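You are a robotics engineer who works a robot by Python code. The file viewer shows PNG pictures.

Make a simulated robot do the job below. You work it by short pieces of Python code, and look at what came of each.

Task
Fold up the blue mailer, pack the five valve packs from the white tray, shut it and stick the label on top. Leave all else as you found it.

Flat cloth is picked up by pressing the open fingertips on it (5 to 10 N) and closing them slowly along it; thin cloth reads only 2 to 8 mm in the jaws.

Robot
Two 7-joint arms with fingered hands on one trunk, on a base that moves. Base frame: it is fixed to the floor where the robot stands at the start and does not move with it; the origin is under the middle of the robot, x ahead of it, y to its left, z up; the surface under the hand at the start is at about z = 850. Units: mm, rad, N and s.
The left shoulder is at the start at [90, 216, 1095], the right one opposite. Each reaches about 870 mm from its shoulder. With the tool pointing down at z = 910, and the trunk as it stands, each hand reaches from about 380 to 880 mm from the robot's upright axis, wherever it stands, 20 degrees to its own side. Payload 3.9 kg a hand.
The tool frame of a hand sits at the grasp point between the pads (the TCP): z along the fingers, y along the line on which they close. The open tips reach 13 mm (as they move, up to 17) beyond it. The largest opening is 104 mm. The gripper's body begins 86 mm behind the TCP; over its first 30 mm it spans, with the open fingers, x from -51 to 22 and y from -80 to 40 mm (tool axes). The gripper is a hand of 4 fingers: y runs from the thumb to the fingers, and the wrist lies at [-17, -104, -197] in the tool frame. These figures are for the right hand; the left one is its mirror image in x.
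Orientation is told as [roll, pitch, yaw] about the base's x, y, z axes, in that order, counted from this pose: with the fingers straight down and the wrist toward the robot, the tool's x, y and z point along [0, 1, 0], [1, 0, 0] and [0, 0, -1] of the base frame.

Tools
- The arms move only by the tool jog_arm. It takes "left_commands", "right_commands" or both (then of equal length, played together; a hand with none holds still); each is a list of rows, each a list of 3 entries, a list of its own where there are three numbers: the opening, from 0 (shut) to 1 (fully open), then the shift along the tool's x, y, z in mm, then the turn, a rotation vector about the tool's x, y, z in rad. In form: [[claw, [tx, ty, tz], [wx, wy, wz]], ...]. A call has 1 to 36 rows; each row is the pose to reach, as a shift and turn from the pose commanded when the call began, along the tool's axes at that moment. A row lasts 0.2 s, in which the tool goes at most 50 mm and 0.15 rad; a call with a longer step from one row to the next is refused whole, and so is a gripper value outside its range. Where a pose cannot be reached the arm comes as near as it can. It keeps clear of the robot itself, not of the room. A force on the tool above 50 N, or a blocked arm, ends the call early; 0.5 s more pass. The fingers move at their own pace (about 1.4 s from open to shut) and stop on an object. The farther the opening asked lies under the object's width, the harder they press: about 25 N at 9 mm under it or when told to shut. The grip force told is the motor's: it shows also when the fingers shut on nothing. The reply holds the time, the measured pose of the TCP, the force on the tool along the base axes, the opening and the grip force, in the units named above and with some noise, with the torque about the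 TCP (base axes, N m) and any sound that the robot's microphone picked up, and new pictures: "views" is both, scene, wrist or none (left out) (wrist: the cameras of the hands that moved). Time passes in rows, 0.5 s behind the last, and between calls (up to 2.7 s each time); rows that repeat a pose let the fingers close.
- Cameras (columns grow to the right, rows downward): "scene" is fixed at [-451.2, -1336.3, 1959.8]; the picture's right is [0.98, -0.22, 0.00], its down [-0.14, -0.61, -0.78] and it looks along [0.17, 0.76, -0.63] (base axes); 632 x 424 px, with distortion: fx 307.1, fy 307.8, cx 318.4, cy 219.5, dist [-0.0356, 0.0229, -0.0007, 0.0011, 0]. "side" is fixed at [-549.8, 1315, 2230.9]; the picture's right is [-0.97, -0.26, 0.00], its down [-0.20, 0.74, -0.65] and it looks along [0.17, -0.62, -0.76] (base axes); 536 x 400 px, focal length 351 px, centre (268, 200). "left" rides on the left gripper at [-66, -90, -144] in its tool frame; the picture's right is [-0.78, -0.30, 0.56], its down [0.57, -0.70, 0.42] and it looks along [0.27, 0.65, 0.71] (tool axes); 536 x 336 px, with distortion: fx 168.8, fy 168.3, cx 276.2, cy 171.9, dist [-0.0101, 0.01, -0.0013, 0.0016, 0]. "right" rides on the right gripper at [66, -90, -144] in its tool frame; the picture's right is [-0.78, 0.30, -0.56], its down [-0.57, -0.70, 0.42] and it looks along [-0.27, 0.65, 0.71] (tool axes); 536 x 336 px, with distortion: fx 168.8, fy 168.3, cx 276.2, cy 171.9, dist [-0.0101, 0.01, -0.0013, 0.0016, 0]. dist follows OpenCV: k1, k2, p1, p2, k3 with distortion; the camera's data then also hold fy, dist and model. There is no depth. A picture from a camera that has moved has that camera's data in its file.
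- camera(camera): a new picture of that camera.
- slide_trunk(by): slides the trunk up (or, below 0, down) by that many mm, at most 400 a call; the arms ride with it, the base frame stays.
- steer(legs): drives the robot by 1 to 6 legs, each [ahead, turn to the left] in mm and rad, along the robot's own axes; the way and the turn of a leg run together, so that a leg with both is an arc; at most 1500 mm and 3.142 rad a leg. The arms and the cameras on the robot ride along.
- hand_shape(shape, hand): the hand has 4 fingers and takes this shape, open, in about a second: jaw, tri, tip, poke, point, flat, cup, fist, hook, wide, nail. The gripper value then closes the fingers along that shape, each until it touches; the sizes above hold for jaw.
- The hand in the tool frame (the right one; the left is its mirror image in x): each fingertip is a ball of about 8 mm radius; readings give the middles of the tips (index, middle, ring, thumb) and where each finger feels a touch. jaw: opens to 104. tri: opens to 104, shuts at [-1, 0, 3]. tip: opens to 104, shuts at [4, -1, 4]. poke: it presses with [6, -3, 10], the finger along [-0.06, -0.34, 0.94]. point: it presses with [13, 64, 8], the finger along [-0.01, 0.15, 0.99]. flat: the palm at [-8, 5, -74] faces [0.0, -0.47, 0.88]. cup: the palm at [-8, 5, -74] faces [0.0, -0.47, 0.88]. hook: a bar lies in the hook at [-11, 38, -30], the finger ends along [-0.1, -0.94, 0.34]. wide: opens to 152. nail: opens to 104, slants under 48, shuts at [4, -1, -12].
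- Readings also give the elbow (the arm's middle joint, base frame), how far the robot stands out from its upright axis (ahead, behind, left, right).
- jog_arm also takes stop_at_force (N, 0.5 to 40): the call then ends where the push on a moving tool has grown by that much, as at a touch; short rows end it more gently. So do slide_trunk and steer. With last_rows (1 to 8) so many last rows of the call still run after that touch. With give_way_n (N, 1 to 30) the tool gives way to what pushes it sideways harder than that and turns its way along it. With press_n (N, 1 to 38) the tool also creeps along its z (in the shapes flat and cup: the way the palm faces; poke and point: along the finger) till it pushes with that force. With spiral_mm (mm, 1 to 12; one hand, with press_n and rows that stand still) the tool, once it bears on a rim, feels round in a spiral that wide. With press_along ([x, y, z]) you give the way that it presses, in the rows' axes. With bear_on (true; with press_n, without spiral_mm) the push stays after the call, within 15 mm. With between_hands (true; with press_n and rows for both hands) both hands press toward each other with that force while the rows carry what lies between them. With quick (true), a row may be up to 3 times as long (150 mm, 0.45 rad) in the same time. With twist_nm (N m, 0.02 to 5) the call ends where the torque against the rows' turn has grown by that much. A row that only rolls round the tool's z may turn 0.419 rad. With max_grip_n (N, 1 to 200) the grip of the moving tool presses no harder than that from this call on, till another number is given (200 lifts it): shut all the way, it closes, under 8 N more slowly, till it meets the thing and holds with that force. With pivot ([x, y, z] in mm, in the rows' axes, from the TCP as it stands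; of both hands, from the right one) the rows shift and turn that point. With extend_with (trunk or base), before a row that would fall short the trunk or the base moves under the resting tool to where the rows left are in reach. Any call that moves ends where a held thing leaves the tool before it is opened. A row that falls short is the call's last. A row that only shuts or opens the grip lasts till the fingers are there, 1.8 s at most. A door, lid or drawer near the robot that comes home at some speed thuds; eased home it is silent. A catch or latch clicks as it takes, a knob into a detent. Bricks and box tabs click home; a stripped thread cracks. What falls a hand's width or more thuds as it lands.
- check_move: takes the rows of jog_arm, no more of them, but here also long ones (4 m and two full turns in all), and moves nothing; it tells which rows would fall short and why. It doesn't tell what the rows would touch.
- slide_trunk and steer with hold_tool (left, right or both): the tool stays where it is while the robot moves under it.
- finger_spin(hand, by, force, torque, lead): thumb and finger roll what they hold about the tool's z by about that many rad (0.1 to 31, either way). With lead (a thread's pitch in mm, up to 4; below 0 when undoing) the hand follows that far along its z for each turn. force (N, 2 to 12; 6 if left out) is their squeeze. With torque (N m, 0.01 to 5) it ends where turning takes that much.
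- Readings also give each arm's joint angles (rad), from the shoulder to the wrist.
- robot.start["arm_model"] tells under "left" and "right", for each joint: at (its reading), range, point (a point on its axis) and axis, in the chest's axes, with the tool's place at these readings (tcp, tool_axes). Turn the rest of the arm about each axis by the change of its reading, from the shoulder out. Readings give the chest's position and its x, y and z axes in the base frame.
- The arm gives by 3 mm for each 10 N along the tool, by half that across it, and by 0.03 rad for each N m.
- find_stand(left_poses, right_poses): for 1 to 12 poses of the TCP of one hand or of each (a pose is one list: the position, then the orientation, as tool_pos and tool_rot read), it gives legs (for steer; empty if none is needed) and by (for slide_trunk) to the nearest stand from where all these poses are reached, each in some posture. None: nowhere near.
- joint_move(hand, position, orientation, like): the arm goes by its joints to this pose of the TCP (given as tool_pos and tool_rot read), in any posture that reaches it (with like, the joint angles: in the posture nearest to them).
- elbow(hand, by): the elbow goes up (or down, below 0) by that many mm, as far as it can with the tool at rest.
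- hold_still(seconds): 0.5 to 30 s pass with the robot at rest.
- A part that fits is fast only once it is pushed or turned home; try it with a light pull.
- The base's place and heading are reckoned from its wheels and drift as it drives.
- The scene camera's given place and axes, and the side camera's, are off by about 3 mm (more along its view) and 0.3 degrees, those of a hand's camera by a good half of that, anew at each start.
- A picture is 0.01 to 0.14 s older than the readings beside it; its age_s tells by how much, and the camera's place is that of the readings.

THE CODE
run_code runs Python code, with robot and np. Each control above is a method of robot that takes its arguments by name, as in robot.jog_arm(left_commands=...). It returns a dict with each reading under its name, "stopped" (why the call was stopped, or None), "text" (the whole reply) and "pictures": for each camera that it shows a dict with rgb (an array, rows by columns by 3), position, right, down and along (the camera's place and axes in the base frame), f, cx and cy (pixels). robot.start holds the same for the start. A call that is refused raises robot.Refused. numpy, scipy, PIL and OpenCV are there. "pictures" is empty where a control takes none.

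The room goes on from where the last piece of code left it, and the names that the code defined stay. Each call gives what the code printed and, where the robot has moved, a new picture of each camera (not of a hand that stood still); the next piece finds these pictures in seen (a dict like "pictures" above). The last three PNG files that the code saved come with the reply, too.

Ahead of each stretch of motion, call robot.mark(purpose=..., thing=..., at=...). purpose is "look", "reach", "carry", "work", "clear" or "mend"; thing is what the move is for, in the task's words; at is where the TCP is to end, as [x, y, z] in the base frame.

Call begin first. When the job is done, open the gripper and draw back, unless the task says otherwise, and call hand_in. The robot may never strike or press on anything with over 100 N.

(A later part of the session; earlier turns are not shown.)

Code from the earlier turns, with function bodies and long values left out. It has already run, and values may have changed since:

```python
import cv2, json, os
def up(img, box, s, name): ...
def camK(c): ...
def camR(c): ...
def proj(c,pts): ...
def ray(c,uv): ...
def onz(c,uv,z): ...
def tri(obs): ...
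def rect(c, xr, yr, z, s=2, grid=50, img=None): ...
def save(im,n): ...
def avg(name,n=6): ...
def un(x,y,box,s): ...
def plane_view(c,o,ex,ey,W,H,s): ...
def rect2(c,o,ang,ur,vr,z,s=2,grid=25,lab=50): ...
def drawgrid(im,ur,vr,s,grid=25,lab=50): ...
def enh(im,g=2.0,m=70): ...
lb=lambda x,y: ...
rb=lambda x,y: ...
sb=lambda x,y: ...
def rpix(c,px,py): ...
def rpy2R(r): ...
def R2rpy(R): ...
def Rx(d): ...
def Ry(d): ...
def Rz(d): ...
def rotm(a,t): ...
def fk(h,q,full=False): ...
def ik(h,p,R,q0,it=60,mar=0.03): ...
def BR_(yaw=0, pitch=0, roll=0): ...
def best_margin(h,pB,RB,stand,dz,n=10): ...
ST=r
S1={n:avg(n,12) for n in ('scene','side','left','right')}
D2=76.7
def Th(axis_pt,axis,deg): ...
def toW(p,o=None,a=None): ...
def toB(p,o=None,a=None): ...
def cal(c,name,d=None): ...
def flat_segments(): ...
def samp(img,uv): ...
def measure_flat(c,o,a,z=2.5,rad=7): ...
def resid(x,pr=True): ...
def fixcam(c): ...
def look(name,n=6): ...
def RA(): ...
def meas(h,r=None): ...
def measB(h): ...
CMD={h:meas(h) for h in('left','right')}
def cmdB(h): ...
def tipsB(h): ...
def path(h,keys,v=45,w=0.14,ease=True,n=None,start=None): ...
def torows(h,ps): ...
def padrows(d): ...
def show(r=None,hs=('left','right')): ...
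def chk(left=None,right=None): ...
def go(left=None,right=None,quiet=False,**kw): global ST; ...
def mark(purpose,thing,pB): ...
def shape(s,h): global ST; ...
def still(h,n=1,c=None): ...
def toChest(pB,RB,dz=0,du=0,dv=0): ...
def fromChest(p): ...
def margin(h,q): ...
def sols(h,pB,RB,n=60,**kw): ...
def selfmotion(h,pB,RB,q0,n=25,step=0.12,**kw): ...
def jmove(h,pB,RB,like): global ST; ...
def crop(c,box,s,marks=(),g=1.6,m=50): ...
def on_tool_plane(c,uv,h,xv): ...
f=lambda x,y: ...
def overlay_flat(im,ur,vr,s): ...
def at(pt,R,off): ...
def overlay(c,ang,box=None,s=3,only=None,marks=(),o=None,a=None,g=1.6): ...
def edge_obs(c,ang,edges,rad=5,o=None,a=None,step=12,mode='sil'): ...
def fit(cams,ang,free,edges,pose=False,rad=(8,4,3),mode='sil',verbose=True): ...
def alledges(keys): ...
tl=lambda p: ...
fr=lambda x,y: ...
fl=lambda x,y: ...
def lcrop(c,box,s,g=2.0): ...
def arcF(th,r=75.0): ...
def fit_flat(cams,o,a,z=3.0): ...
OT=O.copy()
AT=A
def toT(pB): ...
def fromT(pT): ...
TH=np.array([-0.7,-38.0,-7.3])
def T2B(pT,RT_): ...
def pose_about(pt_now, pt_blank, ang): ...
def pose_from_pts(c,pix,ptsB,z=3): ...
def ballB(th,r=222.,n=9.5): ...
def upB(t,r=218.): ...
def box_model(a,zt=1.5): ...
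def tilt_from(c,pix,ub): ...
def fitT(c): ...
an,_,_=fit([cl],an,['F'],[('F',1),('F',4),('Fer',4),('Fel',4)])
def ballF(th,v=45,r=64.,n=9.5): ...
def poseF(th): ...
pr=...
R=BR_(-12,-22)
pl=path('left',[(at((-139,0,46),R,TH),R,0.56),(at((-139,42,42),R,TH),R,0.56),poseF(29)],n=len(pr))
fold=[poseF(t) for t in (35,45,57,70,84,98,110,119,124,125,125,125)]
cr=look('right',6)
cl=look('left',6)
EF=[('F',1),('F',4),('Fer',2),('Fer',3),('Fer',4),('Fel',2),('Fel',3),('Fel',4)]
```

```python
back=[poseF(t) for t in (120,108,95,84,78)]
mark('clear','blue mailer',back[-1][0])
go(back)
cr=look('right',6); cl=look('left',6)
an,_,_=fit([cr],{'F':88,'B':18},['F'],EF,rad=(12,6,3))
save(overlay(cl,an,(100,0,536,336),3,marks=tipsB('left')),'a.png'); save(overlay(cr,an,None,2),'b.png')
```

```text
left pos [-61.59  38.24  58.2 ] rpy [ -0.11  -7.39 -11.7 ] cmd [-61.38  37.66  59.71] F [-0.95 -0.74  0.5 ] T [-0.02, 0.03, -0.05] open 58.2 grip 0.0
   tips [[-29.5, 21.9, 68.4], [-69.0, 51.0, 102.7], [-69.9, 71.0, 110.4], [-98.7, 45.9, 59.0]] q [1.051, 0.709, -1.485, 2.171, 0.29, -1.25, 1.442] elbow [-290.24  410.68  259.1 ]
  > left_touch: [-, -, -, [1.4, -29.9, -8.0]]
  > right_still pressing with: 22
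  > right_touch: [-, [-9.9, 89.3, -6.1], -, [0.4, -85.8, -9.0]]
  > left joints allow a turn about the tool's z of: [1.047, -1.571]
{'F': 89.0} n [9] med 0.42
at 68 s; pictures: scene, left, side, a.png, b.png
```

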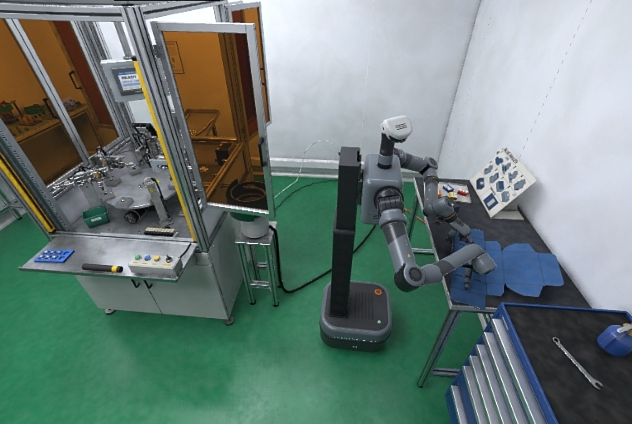

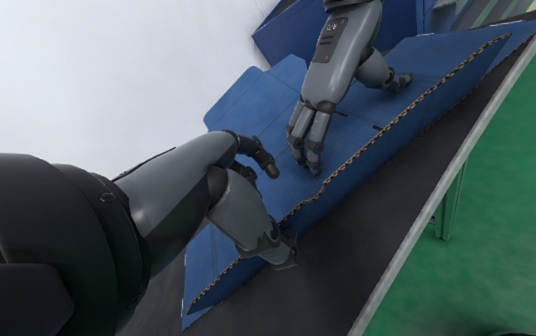

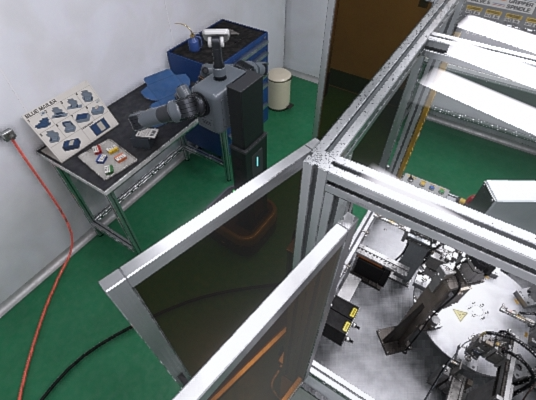

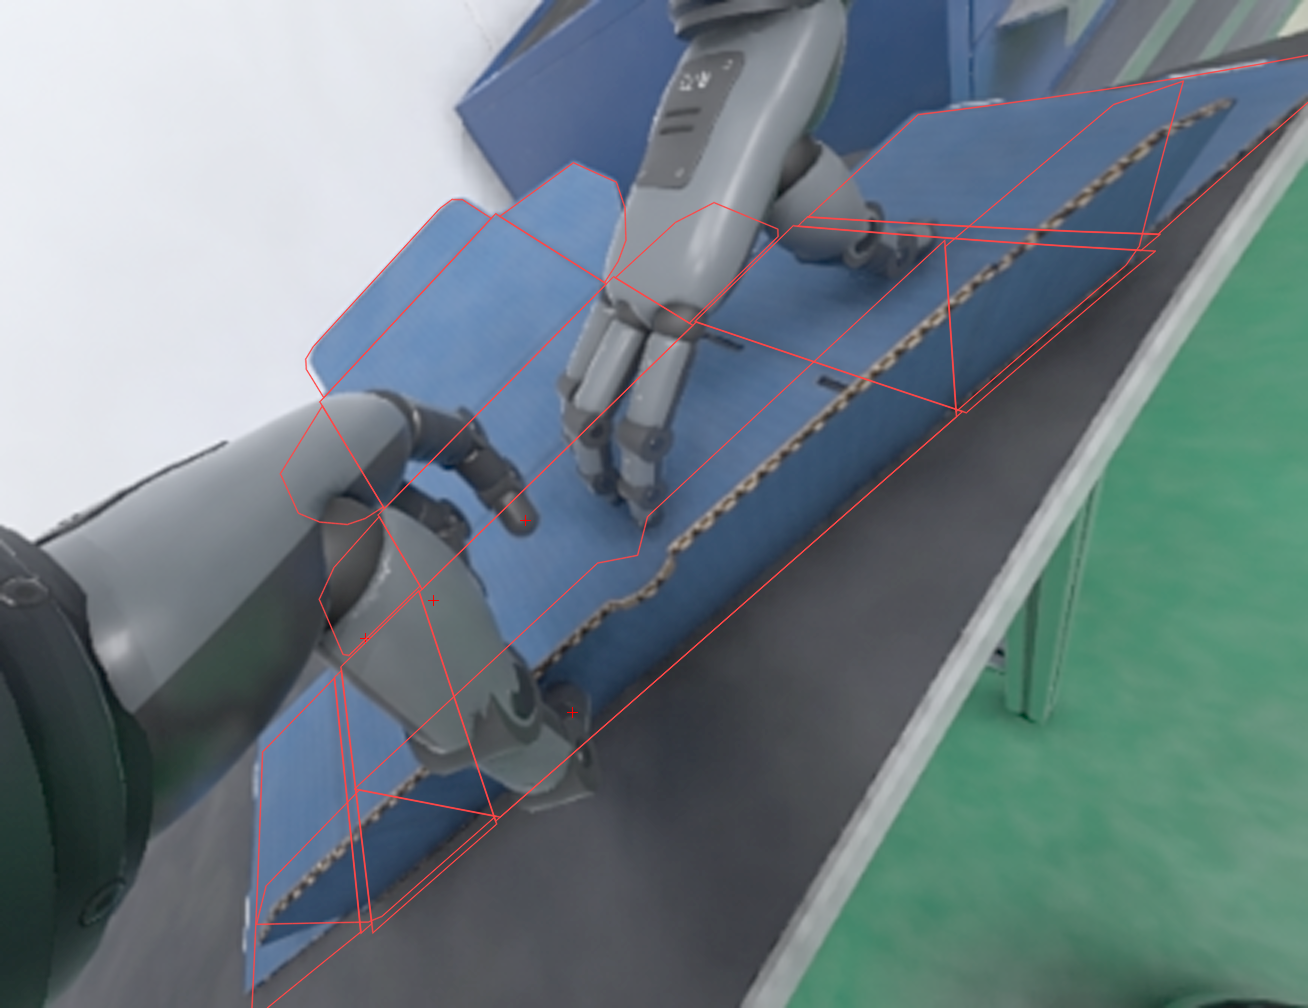

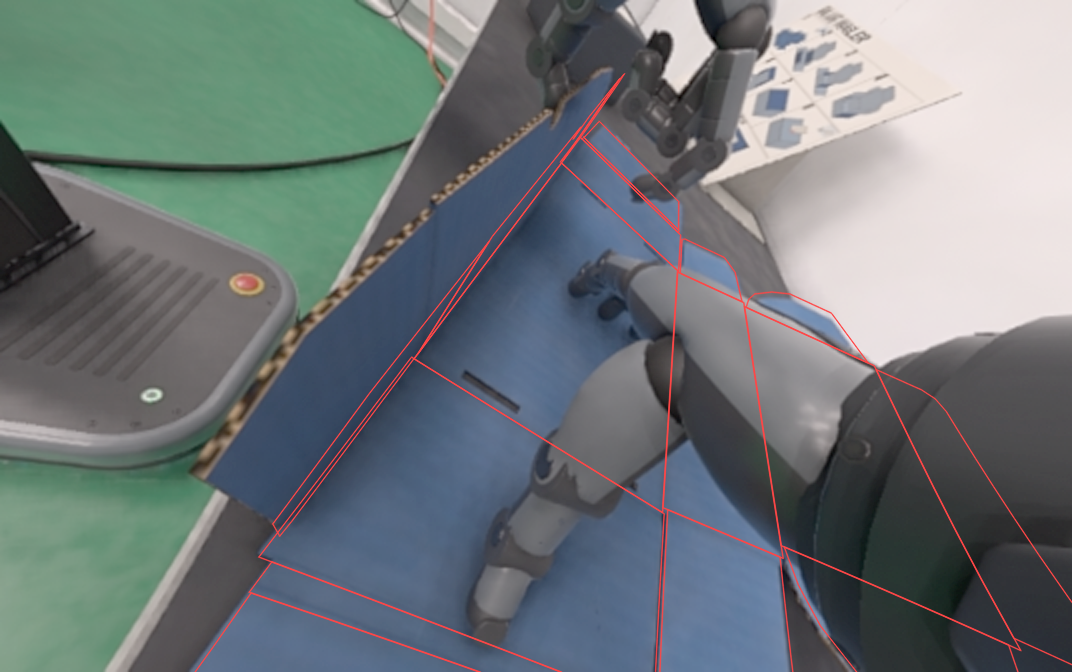

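```python
R=poseF(55)[1]
pl=path('left',[poseF(66),poseF(54),(at((-142,60,55),R,TH),R,0.6),((-100,110,115),BR_(-16,-10),0.8),((-20,225,85),BR_(-20,-1),1.0),((0,240,19),BR_(-20,-1),1.0)],v=42)
pr=still('right',3)+path('right',[((0,-110,45),None,1.0),((70,-200,95),BR_(70),1.0)],n=len(pl)-3)
chk(pl,pr)
mark('reach','blue mailer',(0,240,14))
go(pl,pr,quiet=True)
go(still('left',3),press_n=20,bear_on=True)
mark('reach','blue mailer',(70,-200,95))
shape('flat','right'); print(ST['right_fingertips'])
cr=look('right',6); cl=look('left',6); cs=look('scene',6)
an,o_,a_=fit([cl,cr,cs],{'F':60,'B':18,'L':-2},['F','B','L'],alledges(['F','Fel','Fer','Ir','Il','T','Dl','Dr','Bel','Ber']),pose=True,rad=(5,3,2))
save(overlay(cl,an,None,2,o=o_,a=a_),'a.png'); save(overlay(cr,an,None,2,o=o_,a=a_),'b.png'); save(overlay(cs,an,(410,190,590,330),6,o=o_,a=a_),'c.png')
```

```text
10 rows: every row is in reach
left fingertips at the last pose, as now bent (base frame): [[648.0, -291.0, 873.0], [641.0, -245.0, 912.0], [654.0, -231.0, 921.0], [612.0, -225.0, 872.0]]
right fingertips at the last pose, as now bent (base frame): [[510.0, -603.0, 947.0], [526.0, -623.0, 946.0], [542.0, -644.0, 949.0], [384.0, -716.0, 948.0]]
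left pos [  4.16 241.01  10.2 ] rpy [ -0.17  -1.15 -19.72] cmd [  4.16 241.01  10.2 ] F [-0.35  2.17 16.7 ] T [0.08, 0.4, 0.0] open 101.0 grip 0.1
   tips [[53.9, 210.7, 7.7], [3.3, 253.1, 55.5], [6.0, 272.7, 63.6], [-52.6, 261.9, 8.6]] q [1.038, 1.115, -1.471, 1.953, 0.721, -0.641, 0.871] elbow [-362.71  488.07  319.2 ]
  > left_mean force: [0.8, 0.35, 9.77]
  > left_still pressing with: 20
  > left_touch: [[-12.1, 57.1, 9.0], -, -, [0.7, -60.5, 7.4]]
  > right_mean force: [-0.02, 0.08, 0.03]
  > left joints allow a turn about the tool's z of: [0.349, -2.443]
[[17.0, 95.5, -24.3], [-11.0, 102.8, -16.7], [-37.9, 93.7, -20.2], [53.2, 48.9, -45.1]]
{'F': 60.2, 'B': 15.2, 'L': 0.4} n [28, 49, 106] med 0.21 ('pose', array([3.7 , 0.62]), np.float64(-1.08))
at 72 s; pictures: scene, right, left, side, a.png, b.png, c.png
```

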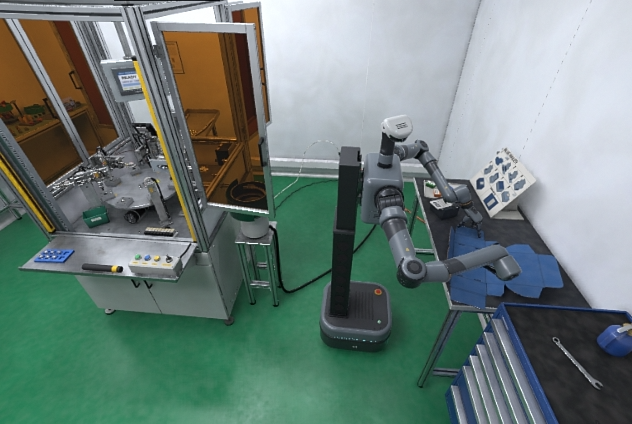

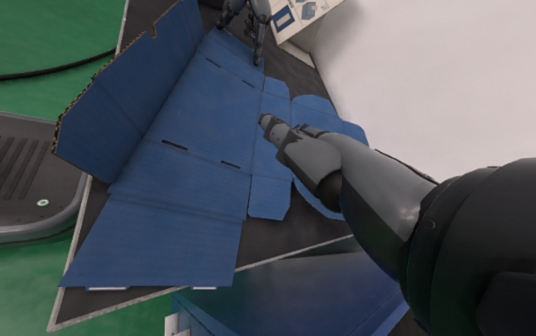

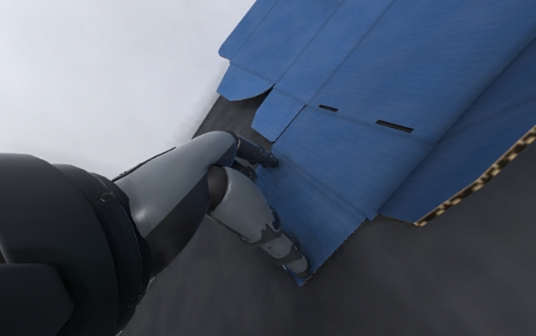

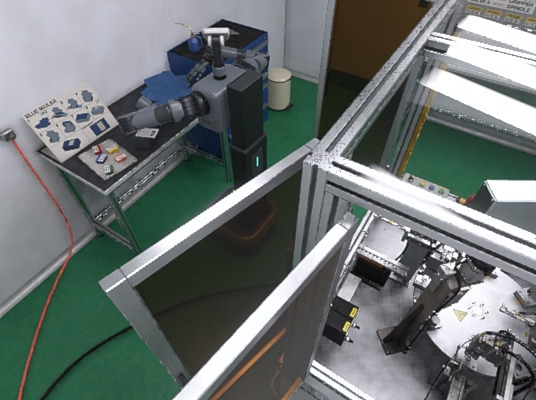

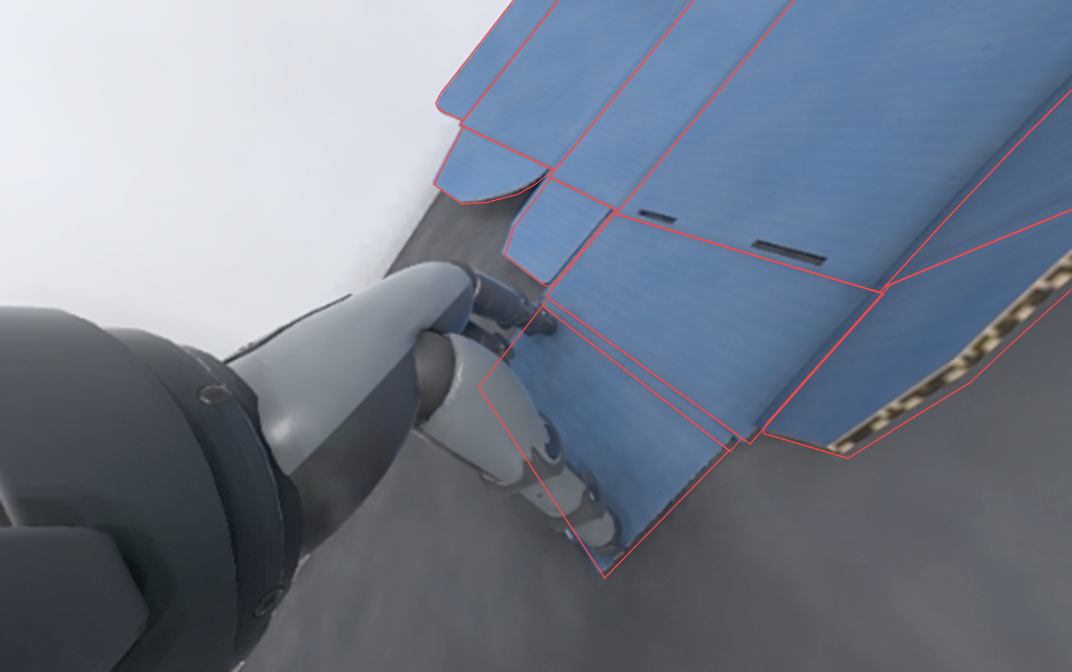

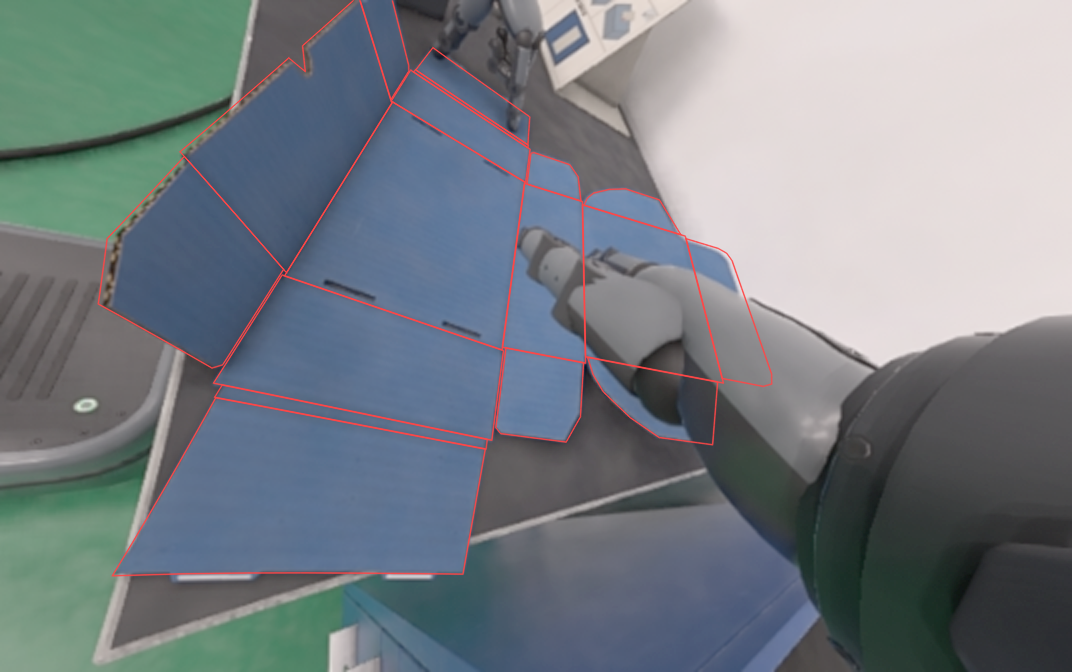

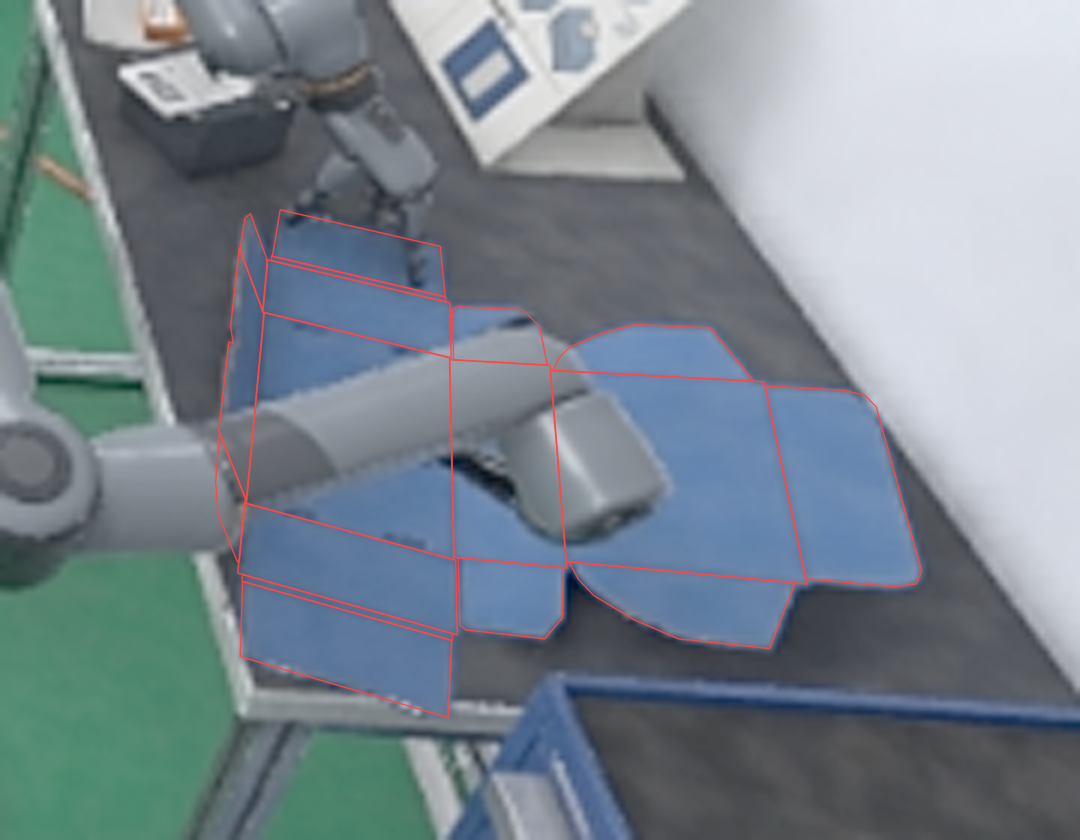

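```python
O=np.array(o_); A=float(a_); dA=np.degrees(AT-A); ANG=dict(an)
def chain(pts,rads,step=7):
    out=[]
    for (a,ra),(b,rb) in zip(zip(pts,rads),zip(pts[1:],rads[1:])):
        n=max(2,int(np.linalg.norm(b-a)/step)+1)
        for t in np.linspace(0,1,n): out.append(np.r_[a+(b-a)*t,ra+(rb-ra)*t])
    return out
def two_link(a,b,l1,l2,bend):
    d=np.linalg.norm(b-a); e=(b-a)/d; d=min(d,l1+l2-1e-3)
    x=(l1*l1-l2*l2+d*d)/(2*d); h=np.sqrt(max(l1*l1-x*x,0)); n=bend-e*(bend@e); n/=np.linalg.norm(n)
    return a+e*x+n*h
def hand_spheres(h,tips,nail=False):
    sg=1 if h=='right' else -1; tips=np.array(tips,float)*[sg,1,1]; S={}
    for i,(nm,m) in enumerate((('index',(11,32,-78)),('middle',(-11,35,-76)),('ring',(-33,32,-78)))):
        m=np.array(m,float); t=tips[i]; d=np.linalg.norm(t-m)
        # equal bend at both joints
        bs=np.linspace(0,1.7,60); ch=[np.hypot(45+25*np.cos(b)+18*np.cos(1.8*b),25*np.sin(b)+18*np.sin(1.8*b)) for b in bs]
        b=bs[np.argmin(np.abs(np.array(ch)-d))]; off=np.arctan2(25*np.sin(b)+18*np.sin(1.8*b),45+25*np.cos(b)+18*np.cos(1.8*b))
        e=(t-m)/d; n=np.cross([1,0,0],e); n/=np.linalg.norm(n)
        dr=lambda a:e*np.cos(a)+n*np.sin(a)
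        p1=m+45*dr(-off); p2=p1+25*dr(-off+b)
        S[nm]=chain([m,p1,p2],[11,10,8.5]); S[nm+'_tip']=chain([p2,t],[8,8])
    rt=np.array([12,-30,-92.]); t=tips[3]
    if t[0]>35: mp=rt+(t-rt)*0.42; dip=rt+(t-rt)*0.78
    else:
        sl=np.radians(74 if nail and t[2]<-12 else (55 if nail and t[2]<-5 else np.clip((60+t[1])*0.75,-45,45)))
        dip=t-21*np.array([0,np.sin(sl),np.cos(sl)]); mp=two_link(rt,dip,52,32,np.array([0,-1.,0]))
    S['thumb']=chain([rt,mp,dip],[16,13,10]); S['thumb_tip']=chain([dip,t],[9,8.5])
    S['palm']=sum([chain([np.array([x,26,-82.]),np.array([x*0.75-4,-45,-122.])],[13,17],9) for x in (10,-12,-35)],[])
    ax=np.array([0,.6,.8]); w=np.array([-17,-104.5,-196.5])
    S['wrist']=chain([w+ax*75,w+ax*45,w-ax*15],[36,38,48],12)
    S['camera']=chain([np.array([68,-97,-152.]),np.array([20,-65,-145.])],[22,8])
    names=sum([[k]*len(v) for k,v in S.items()],[]); arr=np.array(sum(S.values(),[])); arr[:,0]*=sg
    return np.array(names),arr
def poly_dist(pts,poly):
    n=np.cross(poly[1]-poly[0],poly[2]-poly[0])
    if np.linalg.norm(n)<1e-6: n=np.cross(poly[1]-poly[0],poly[3]-poly[0])
    n/=np.linalg.norm(n); e1=poly[1]-poly[0]; e1/=np.linalg.norm(e1); e2=np.cross(n,e1)
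    q=np.c_[(pts-poly[0])@e1,(pts-poly[0])@e2]; hgt=(pts-poly[0])@n; pl=np.c_[(poly-poly[0])@e1,(poly-poly[0])@e2]
    dm=np.full(len(pts),1e9); ins=np.zeros(len(pts),bool)
    for a,b in zip(pl,np.roll(pl,-1,0)):
        t=np.clip(((q-a)@(b-a))/((b-a)@(b-a)),0,1); dm=np.minimum(dm,np.linalg.norm(q-a-t[:,None]*(b-a),axis=1))
        ins^=((a[1]>q[:,1])!=(b[1]>q[:,1]))&(q[:,0]<(b[0]-a[0])*(q[:,1]-a[1])/(b[1]-a[1]+1e-12)+a[0])
    return np.hypot(hgt,np.where(ins,0,dm))
def box_dist(pts,c,R,half):
    d=np.abs((pts-c)@R)-half; return np.linalg.norm(np.maximum(d,0),axis=1)+np.minimum(d.max(1),0)
def env_dist(ptsB):
    t=toT(ptsB); out={}
    out['table']=box_dist(t,np.array([108,240,-20.]),np.eye(3),np.array([296,549,20.]))
    out['cabinet']=box_dist(t,np.array([175,-720,-300.]),np.eye(3),np.array([245,337,418.]))
    out['dispenser']=box_dist(t,np.array([-84,357,37.]),Rz(24.5),np.array([66,59,38.]))
    out['sheet']=box_dist(t,np.array([280,520,130.]),np.eye(3),np.array([90,215,135.]))
    return out
def clear(h,p,R,tips,ang,nail=False,lim=12,skip=(),ret=False,other=None):
    nm,S=hand_spheres(h,tips,nail); pts=p+S[:,:3]@R.T; P,_=box_model(ang); res=[]
    D={k:poly_dist(pts,v)-1.5 for k,v in P.items() if k not in skip}; D.update({k:v for k,v in env_dist(pts).items() if k not in skip})
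    if other is not None:
        D['other']=(np.linalg.norm(pts[:,None]-other[None,:,:3],axis=2)-other[None,:,3]).min(1)
    for k,d in D.items():
        d=d-S[:,3]
        for part in np.unique(nm[d<lim]): res.append((round(float(d[nm==part].min()),1),str(part),k))
    res.sort()
    return res if ret else ' '.join('%s/%s:%.0f'%(b,c,a) for a,b,c in res[:7])
def spheresB(h,p=None,R=None,tips=None,nail=False):
    if p is None: p,R=measB(h)
    nm,S=hand_spheres(h,ST[h+'_fingertips'] if tips is None else tips,nail); return np.c_[p+S[:,:3]@R.T,S[:,3]]
def draw_spheres(c,S,box,s):
    im=crop(c,box,s)
    for x in S:
        w=toW(x[:3]); uv=proj(c,w)[0]; r=x[3]*c['f']/max(1,(w-c['position'])@np.array(c['along']))
        if abs(uv).max()<3000: cv2.circle(im,tuple(((uv-box[:2]+.5)*s).astype(int)),int(r*s),(255,255,0),1)
    return im
save(draw_spheres(cs,np.vstack([spheresB('right'),spheresB('left')]),(410,160,590,330),6),'a.png')
save(draw_spheres(cr,np.vstack([spheresB('right')[:-25],spheresB('left')]),(180,0,450,260),4),'b.png')
print(toT([0,0,0]),dA); show()
```

```text
[-41.88 -47.26   0.  ] 17.036108106932694
left pos [ -4.27 240.6   10.  ] rpy [ -0.17  -0.97 -18.92] cmd [ -4.1  240.36  10.2 ] F [-0.24  2.99 16.6 ] T [0.13, 0.42, -0.08] open 100.0 grip 0.2
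   tips [[45.8, 210.5, 7.5], [-5.2, 252.6, 55.3], [-2.7, 272.3, 63.5], [-61.8, 259.9, 8.0]] q [1.042, 1.115, -1.473, 1.953, 0.728, -0.642, 0.866] elbow [-374.73  479.92  316.8 ]
right pos [  71.97 -200.54   84.8 ] rpy [ 0.8   0.11 71.38] cmd [  70.08 -199.33   95.  ] F [1.24 0.85 0.2 ] T [-0.02, -0.02, 0.0] open 0.0 grip 0.0
   tips [[86.7, -104.7, 109.1], [115.4, -106.7, 101.1], [138.1, -123.9, 104.3], [37.8, -137.3, 130.5]] q [0.237, 1.276, -0.215, 1.859, 1.684, -1.141, -0.634] elbow [-262.98 -450.83  275.8 ]
  > left_still pressing with: 20
  > left_touch: [[-12.6, 57.3, 8.7], -, -, [0.1, -61.3, 7.1]]
at 72 s; pictures: a.png, b.png
```

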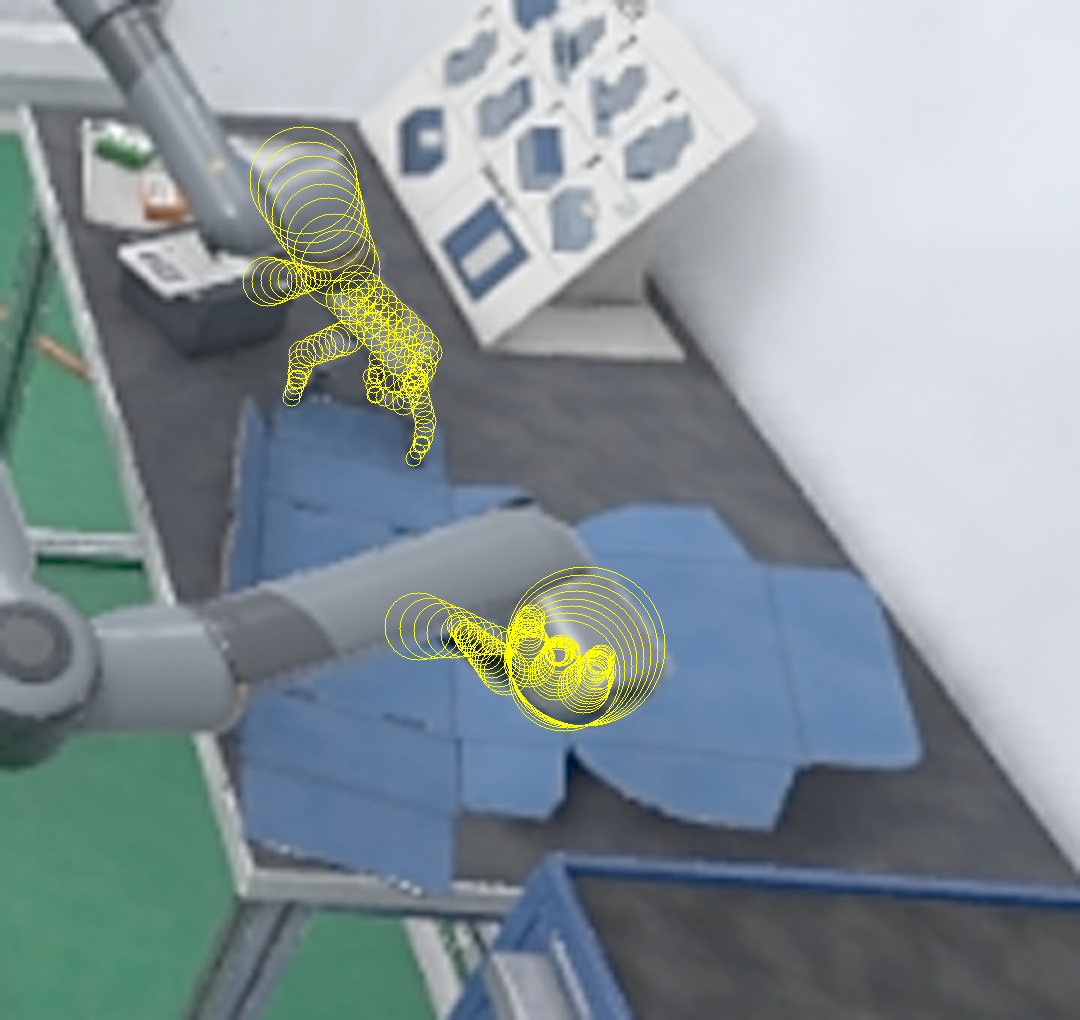

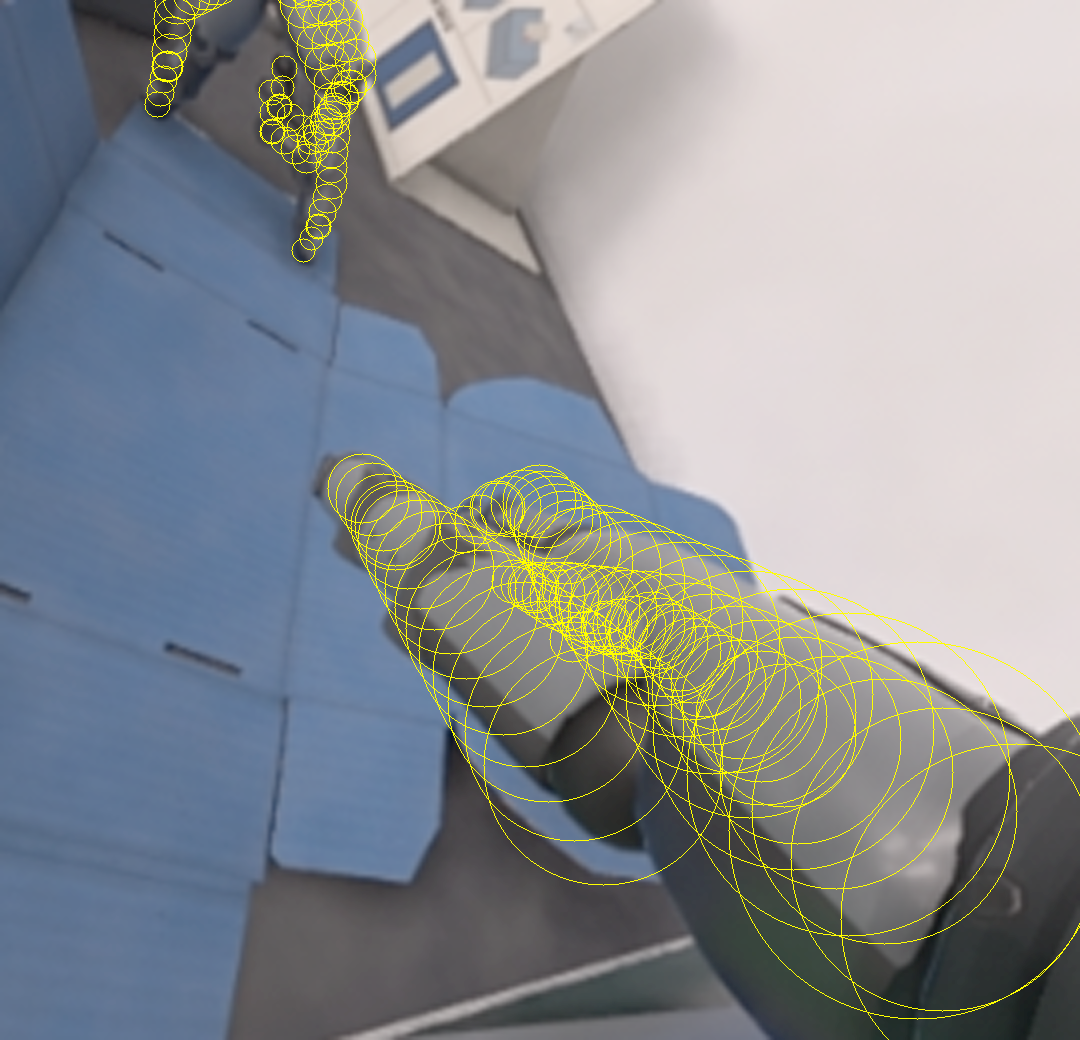

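```python
CMD['right']=meas('right')
TF=np.array(ST['right_fingertips']); IDX=TF[0]
def padpose(t,r,v,yaw,roll,pitch=0):
    R=Ry(roll)@BR_(yaw,pitch); tt=np.radians(t)
    return (at((D2+r*np.cos(tt),v,1.5+r*np.sin(tt)),R,IDX),R,1.0)
keys=[(25,160,-195,68,0),(13,162,-198,64,0),(7.5,163,-160,64,0),(12,165,-151,64,0),(30,165,-150,70,0),(55,165,-150,80,0),(85,165,-150,90,5),(110,160,-148,90,18),(132,145,-135,90,22),(150,128,-112,90,16),(161,120,-102,90,8)]
walls=[15,15,15,18,35,58,85,108,131,150,164]
oth=spheresB('left')
for k,w in zip(keys,walls):
    p,R,_=padpose(*k); print(k[0],clear('right',p,R,TF,{'B':w,'L':3 if w>15 else 0,'F':60 if w<150 else 15},other=oth,lim=15))
for w in range(20,180,15):
    p,R=measB('left'); print('L',w,clear('left',p,R,ST['left_fingertips'],{'B':w,'L':4,'F':60},skip=('Il','table','Rl','Sl'),lim=15))
pa=path('right',[padpose(*k) for k in keys[:3]],v=35)
pb=path('right',[padpose(*k) for k in keys[3:]],v=24,start=pa[-1])
print(len(pa),len(pb)); chk(right=pa+pb)
```

```text
25 thumb/cabinet:-5 ring/cabinet:-5 palm/cabinet:-4 middle/cabinet:9
13 thumb/cabinet:-28 palm/cabinet:-27 ring/cabinet:-14 wrist/cabinet:-4 middle/cabinet:3 index_tip/Dr:12
7.5 palm/cabinet:-22 wrist/cabinet:-19 index/Dr:-8 index_tip/Dr:-5 thumb/cabinet:2 middle/Dr:6 middle_tip/table:7
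12 palm/cabinet:-12 index/Dr:-9 wrist/cabinet:-6 index_tip/Dr:-4 middle/Dr:1 thumb_tip/Dr:9 thumb/cabinet:10
30 index/Dr:-10 index_tip/Dr:-5 middle/Dr:3
55 index/Dr:-9 index_tip/Dr:-4 middle/Dr:10
85 index_tip/Dr:-5 index/Dr:-3
110 index_tip/Dr:-8 index/Dr:0 middle_tip/Dr:6 middle/Dr:14 thumb_tip/Dr:14
132 index_tip/Dr:-8 middle_tip/Dr:-4 thumb_tip/Dr:-3 index/Dr:7 middle/Dr:8 middle_tip/L:8 ring_tip/Dr:10
150 middle_tip/L:-9 index_tip/Dr:-7 index_tip/L:-6 middle_tip/Dr:-4 ring_tip/B:-0 ring_tip/Ber:0 ring_tip/L:0
161 middle_tip/L:-6 index_tip/L:-1 ring_tip/B:0 index_tip/Dr:3 middle_tip/Dr:4 ring_tip/L:5 middle_tip/B:6
L 20 
L 35 
L 50 
L 65 
L 80 
L 95 
L 110 
L 125 index/Bel:10 index_tip/Bel:13
L 140 index/Bel:10 index_tip/Bel:10
L 155 index_tip/Bel:10 index/Bel:12
L 170 index_tip/Bel:10
8 19
27 rows: every row is in reach
right fingertips at the last pose, as now bent (base frame): [[418.0, -522.0, 888.0], [444.0, -531.0, 877.0], [462.0, -554.0, 878.0], [366.0, -542.0, 914.0]]
at 72 s; pictures: scene, side
```

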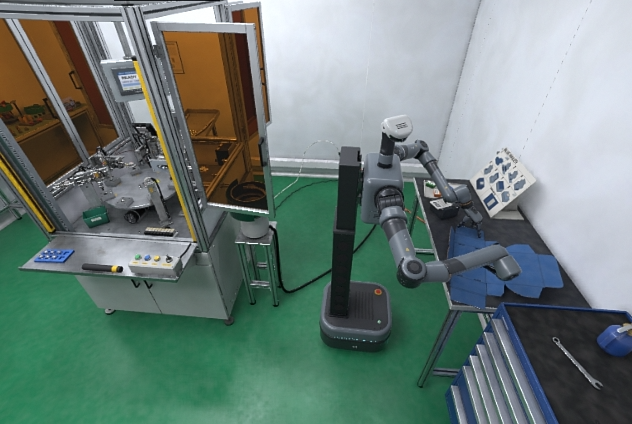

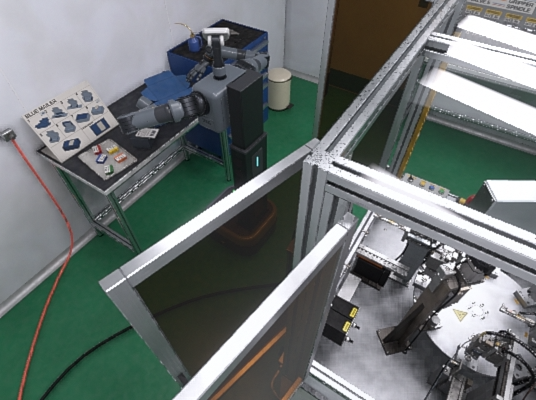

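```python
p=tri([(cr,(173,293.5)),(cs,un(555,678,(410,190),6))]); print(toT(toB(p[0])),p[1])
print(toT(toB(onz(cr,[(200,330),(330,252)],968))))
def envmin(h,p,R,tips,key):
    nm,S=hand_spheres(h,tips); return round(float((env_dist(p+S[:,:3]@R.T)[key]-S[:,3]).min()),0)
for yaw in (30,38,46,54):
  for pit in (0,8):
    for k in ((10,125,-185),(7.5,160,-158),(12,170,-150)):
        p,R,_=padpose(*k,yaw,0,pit); print(yaw,pit,k,'cab',envmin('right',p,R,TF,'cabinet'),clear('right',p,R,TF,{'B':15,'F':60},lim=8,skip=('cabinet',)))
```

```text
[ -75.58 -340.53   92.39] [array([76.9, 25. ]), array([-14.8,  -5.5])]
[[-112.4  -327.22  118.  ]
 [  -4.6  -314.58  118.  ]]
30 0 (10, 125, -185) cab 1.0 middle_tip/table:8 index_tip/Dr:8
30 0 (7.5, 160, -158) cab 15.0 index/Dr:-7 index_tip/Dr:-6 thumb_tip/Dr:4 middle/Dr:5 middle_tip/table:7
30 0 (12, 170, -150) cab 26.0 index_tip/Dr:-10 middle/Dr:-6 middle_tip/Dr:-4 index/Dr:-1
30 8 (10, 125, -185) cab 14.0 index_tip/Dr:7 middle_tip/table:7
30 8 (7.5, 160, -158) cab 28.0 index/Dr:-7 index_tip/Dr:-6 middle/Dr:4 middle_tip/table:6
30 8 (12, 170, -150) cab 38.0 index_tip/Dr:-10 middle/Dr:-6 middle_tip/Dr:-5 index/Dr:-1
38 0 (10, 125, -185) cab -14.0 middle_tip/table:8 index_tip/Dr:8
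38 0 (7.5, 160, -158) cab -3.0 index/Dr:-7 index_tip/Dr:-6 thumb_tip/Dr:5 middle/Dr:6 middle_tip/table:7
38 0 (12, 170, -150) cab 10.0 index_tip/Dr:-9 middle/Dr:-6 middle_tip/Dr:-3 index/Dr:-1
38 8 (10, 125, -185) cab 3.0 middle_tip/table:7 index_tip/Dr:7
38 8 (7.5, 160, -158) cab 15.0 index/Dr:-7 index_tip/Dr:-6 middle/Dr:4 middle_tip/table:6
38 8 (12, 170, -150) cab 27.0 index_tip/Dr:-10 middle/Dr:-7 middle_tip/Dr:-4 index/Dr:-1
46 0 (10, 125, -185) cab -19.0 middle_tip/table:8 index_tip/Dr:8
46 0 (7.5, 160, -158) cab -16.0 index/Dr:-7 index_tip/Dr:-6 middle/Dr:6 thumb_tip/Dr:6 middle_tip/table:7
46 0 (12, 170, -150) cab -1.0 index_tip/Dr:-9 middle/Dr:-8 middle_tip/Dr:-2 index/Dr:-2
46 8 (10, 125, -185) cab -7.0 middle_tip/table:7 index_tip/Dr:7
46 8 (7.5, 160, -158) cab 6.0 index/Dr:-7 index_tip/Dr:-6 middle/Dr:3 middle_tip/table:6
46 8 (12, 170, -150) cab 18.0 index_tip/Dr:-9 middle/Dr:-9 middle_tip/Dr:-3 index/Dr:-1
54 0 (10, 125, -185) cab -25.0 middle_tip/table:8
54 0 (7.5, 160, -158) cab -19.0 index/Dr:-7 index_tip/Dr:-6 middle/Dr:5 middle_tip/table:7
54 0 (12, 170, -150) cab -5.0 index_tip/Dr:-9 middle/Dr:-8 index/Dr:-2 middle_tip/Dr:-1
54 8 (10, 125, -185) cab -13.0 middle_tip/table:7 index_tip/Dr:7
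54 8 (7.5, 160, -158) cab -2.0 index/Dr:-7 index_tip/Dr:-6 middle/Dr:2 middle_tip/table:6
54 8 (12, 170, -150) cab 11.0 middle/Dr:-10 index_tip/Dr:-9 middle_tip/Dr:-2 index/Dr:-1
at 72 s; pictures: none, as the robot has not moved
```

```python
def wire(c,segsT,box,s):
    im=crop(c,box,s)
    for a,b in segsT:
        q=(proj(c,toW(np.linspace(a,b,20),OT,AT))-box[:2]+.5)*s
        for i in range(19):
            if np.abs(q[i:i+2]).max()<4000: cv2.line(im,tuple(q[i].astype(int)),tuple(q[i+1].astype(int)),(255,60,60),1,cv2.LINE_AA)
    return im
c1=cal(S1['right'],'right'); c2=cal(S1['left'],'left')
pA=tri([(c1,(298,98)),(c2,(399,37))]); print('back top',toB(pA[0],OT,AT),pA[1])
pB_=tri([(c1,(256,194)),(cs,un(555,678,(410,190),6))]); print('front top',toB(pB_[0],OT,AT),pB_[1])
seg=[((-70,-383,118),(420,-383,118)),((-70,-383,118),(-70,-700,118)),((-70,-383,118),(-70,-383,-300))]
save(wire(c1,seg,(150,60,400,336),4),'a.png'); save(wire(cs,seg,(450,270,632,400),6),'b.png')
```

```text
back top [ 412.94 -383.11  113.52] [array([-0.,  0.]), array([ 0. , -0.1])]
front top [ -46.49 -383.33  115.06] [array([ 1.4, -2. ]), array([-1.4,  0.3])]
at 72 s; pictures: a.png, b.png
```

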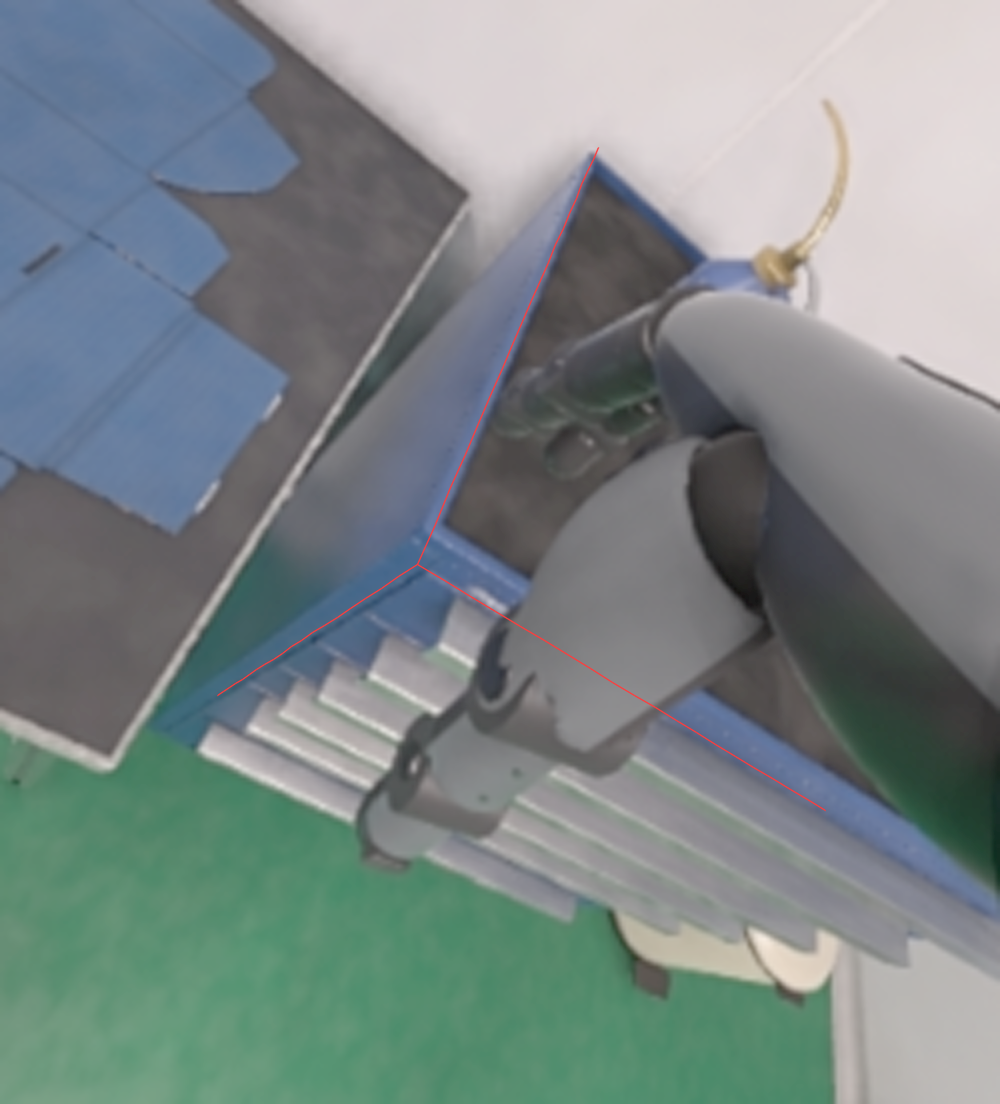

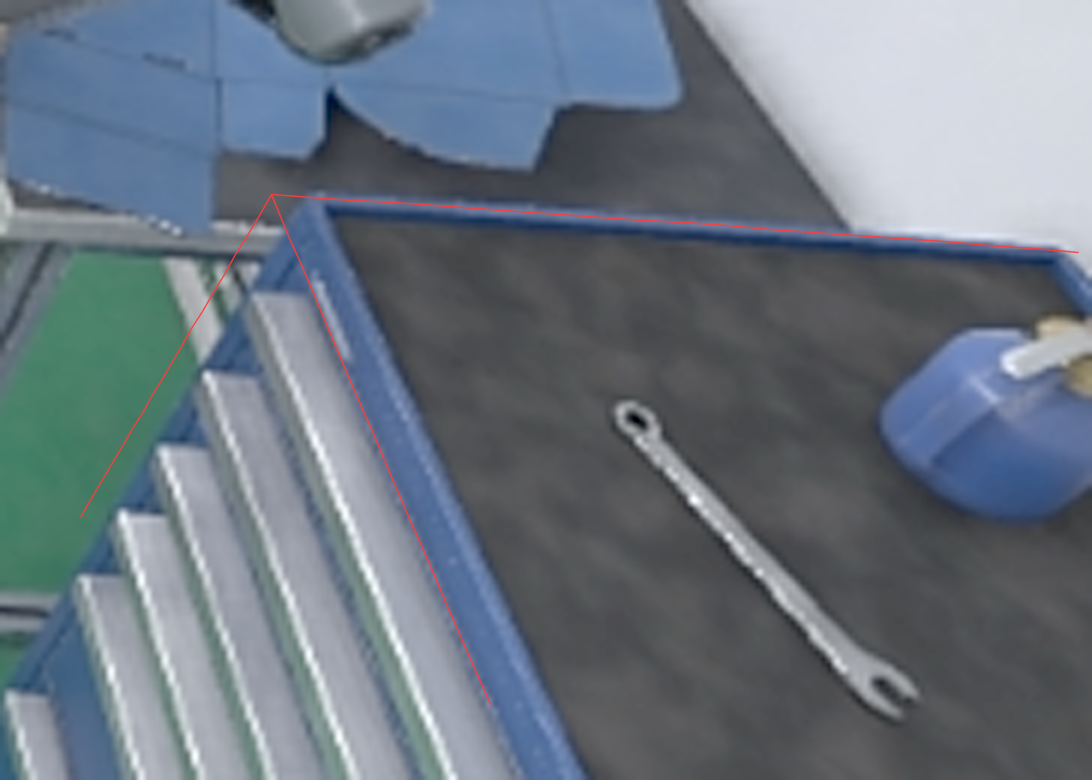

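```python
keys_a=[(38,135,-180,40,0,8),(17,118,-186,28,0,10),(9,135,-174,28,0,10),(7.5,160,-156,28,0,10)]
keys_b=[(14,167,-151,32,0,10),(30,167,-150,52,0,7),(55,165,-150,76,0,2),(85,165,-150,90,5,0),(110,160,-148,90,20,0),(132,145,-135,90,27,0),(148,130,-114,90,20,0),(158,121,-103,90,10,0)]
pa=path('right',[padpose(*k) for k in keys_a],v=28)
pb=path('right',[padpose(*k) for k in keys_b],v=24,start=pa[-1])
w=15
for i,(p,R,_) in enumerate(pa+pb):
    while w<178:
        rs=clear('right',p,R,TF,{'B':w,'L':3 if w>16 else 0,'Dr':6 if w>16 else 0},ret=True,lim=0)
        if not [r for r in rs if r[2] in('Dr','L','B') and r[1][:5] in('index','middl')]: break
        w+=1
    print(i,w,'cab',envmin('right',p,R,TF,'cabinet'),clear('right',p,R,TF,{'B':w,'L':3 if w>16 else 0,'Dr':6 if w>16 else 0,'F':60 if w<140 else 15},other=oth,lim=12))
chk(right=pa+pb)
```

```text
0 15 cab 81.0 
1 15 cab 75.0 
2 15 cab 62.0 
3 15 cab 48.0 
4 15 cab 39.0 
5 15 cab 27.0 
6 15 cab 23.0 index_tip/Dr:11
7 19 cab 25.0 index/Dr:0 index_tip/Dr:5 middle_tip/table:7
8 32 cab 31.0 thumb_tip/Dr:-4 thumb/Dr:-2 index/Dr:1 middle_tip/table:6 palm/Dr:11
9 36 cab 35.0 thumb/Dr:-6 palm/Dr:-1 index/Dr:1 thumb_tip/Dr:2 middle_tip/table:6
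10 39 cab 37.0 thumb/Dr:-10 palm/Dr:-1 thumb_tip/Dr:1 index/Dr:2
11 43 cab 40.0 thumb/Dr:-12 thumb_tip/Dr:-4 palm/Dr:-2 index/Dr:0
12 44 cab 41.0 thumb_tip/Dr:-10 thumb/Dr:-8 index/Dr:0 palm/Dr:6
13 47 cab 46.0 thumb_tip/Dr:-10 thumb/Dr:-2 index/Dr:2
14 51 cab 56.0 thumb_tip/Dr:-2 index/Dr:1 thumb/Dr:8
15 56 cab 69.0 index/Dr:1 thumb_tip/Dr:4
16 61 cab 79.0 index/Dr:0 thumb_tip/Dr:11
17 68 cab 91.0 index/Dr:0 index_tip/Dr:7
18 76 cab 101.0 index/Dr:1 index_tip/Dr:4
19 76 cab 106.0 middle/Dr:1 middle_tip/Dr:2 index/Dr:4 index_tip/Dr:6
20 93 cab 107.0 index_tip/Dr:2 index/Dr:7
21 100 cab 104.0 index_tip/Dr:0 index/Dr:9 thumb_tip/Dr:12
22 108 cab 98.0 index_tip/Dr:2 thumb_tip/Dr:9
23 115 cab 86.0 index_tip/Dr:0 thumb_tip/Dr:8 middle_tip/Dr:12
24 123 cab 71.0 index_tip/Dr:0 middle_tip/Dr:7 thumb_tip/Dr:8
25 132 cab 55.0 index_tip/Dr:2 middle_tip/Dr:3
26 141 cab 47.0 middle_tip/Dr:0 index_tip/Dr:3 middle_tip/L:4 ring_tip/Dr:10 index_tip/L:11 ring_tip/Ber:12
27 152 cab 46.0 middle_tip/L:1 middle_tip/Dr:1 ring_tip/B:6 ring_tip/Ber:7 index_tip/Dr:7 index_tip/L:8 ring_tip/Dr:8
28 161 cab 51.0 middle_tip/L:1 middle_tip/Dr:6 ring_tip/B:6 ring_tip/L:7 index_tip/L:8 index_tip/Dr:8 ring_tip/Ber:8
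29 165 cab 54.0 middle_tip/L:1 ring_tip/B:6 index_tip/L:8 middle_tip/Dr:9 ring_tip/L:9 index_tip/Dr:9 middle_tip/B:9
30 rows: every row is in reach
right fingertips at the last pose, as now bent (base frame): [[419.0, -523.0, 894.0], [445.0, -532.0, 883.0], [462.0, -555.0, 882.0], [367.0, -544.0, 921.0]]
at 72 s; pictures: scene, side
```

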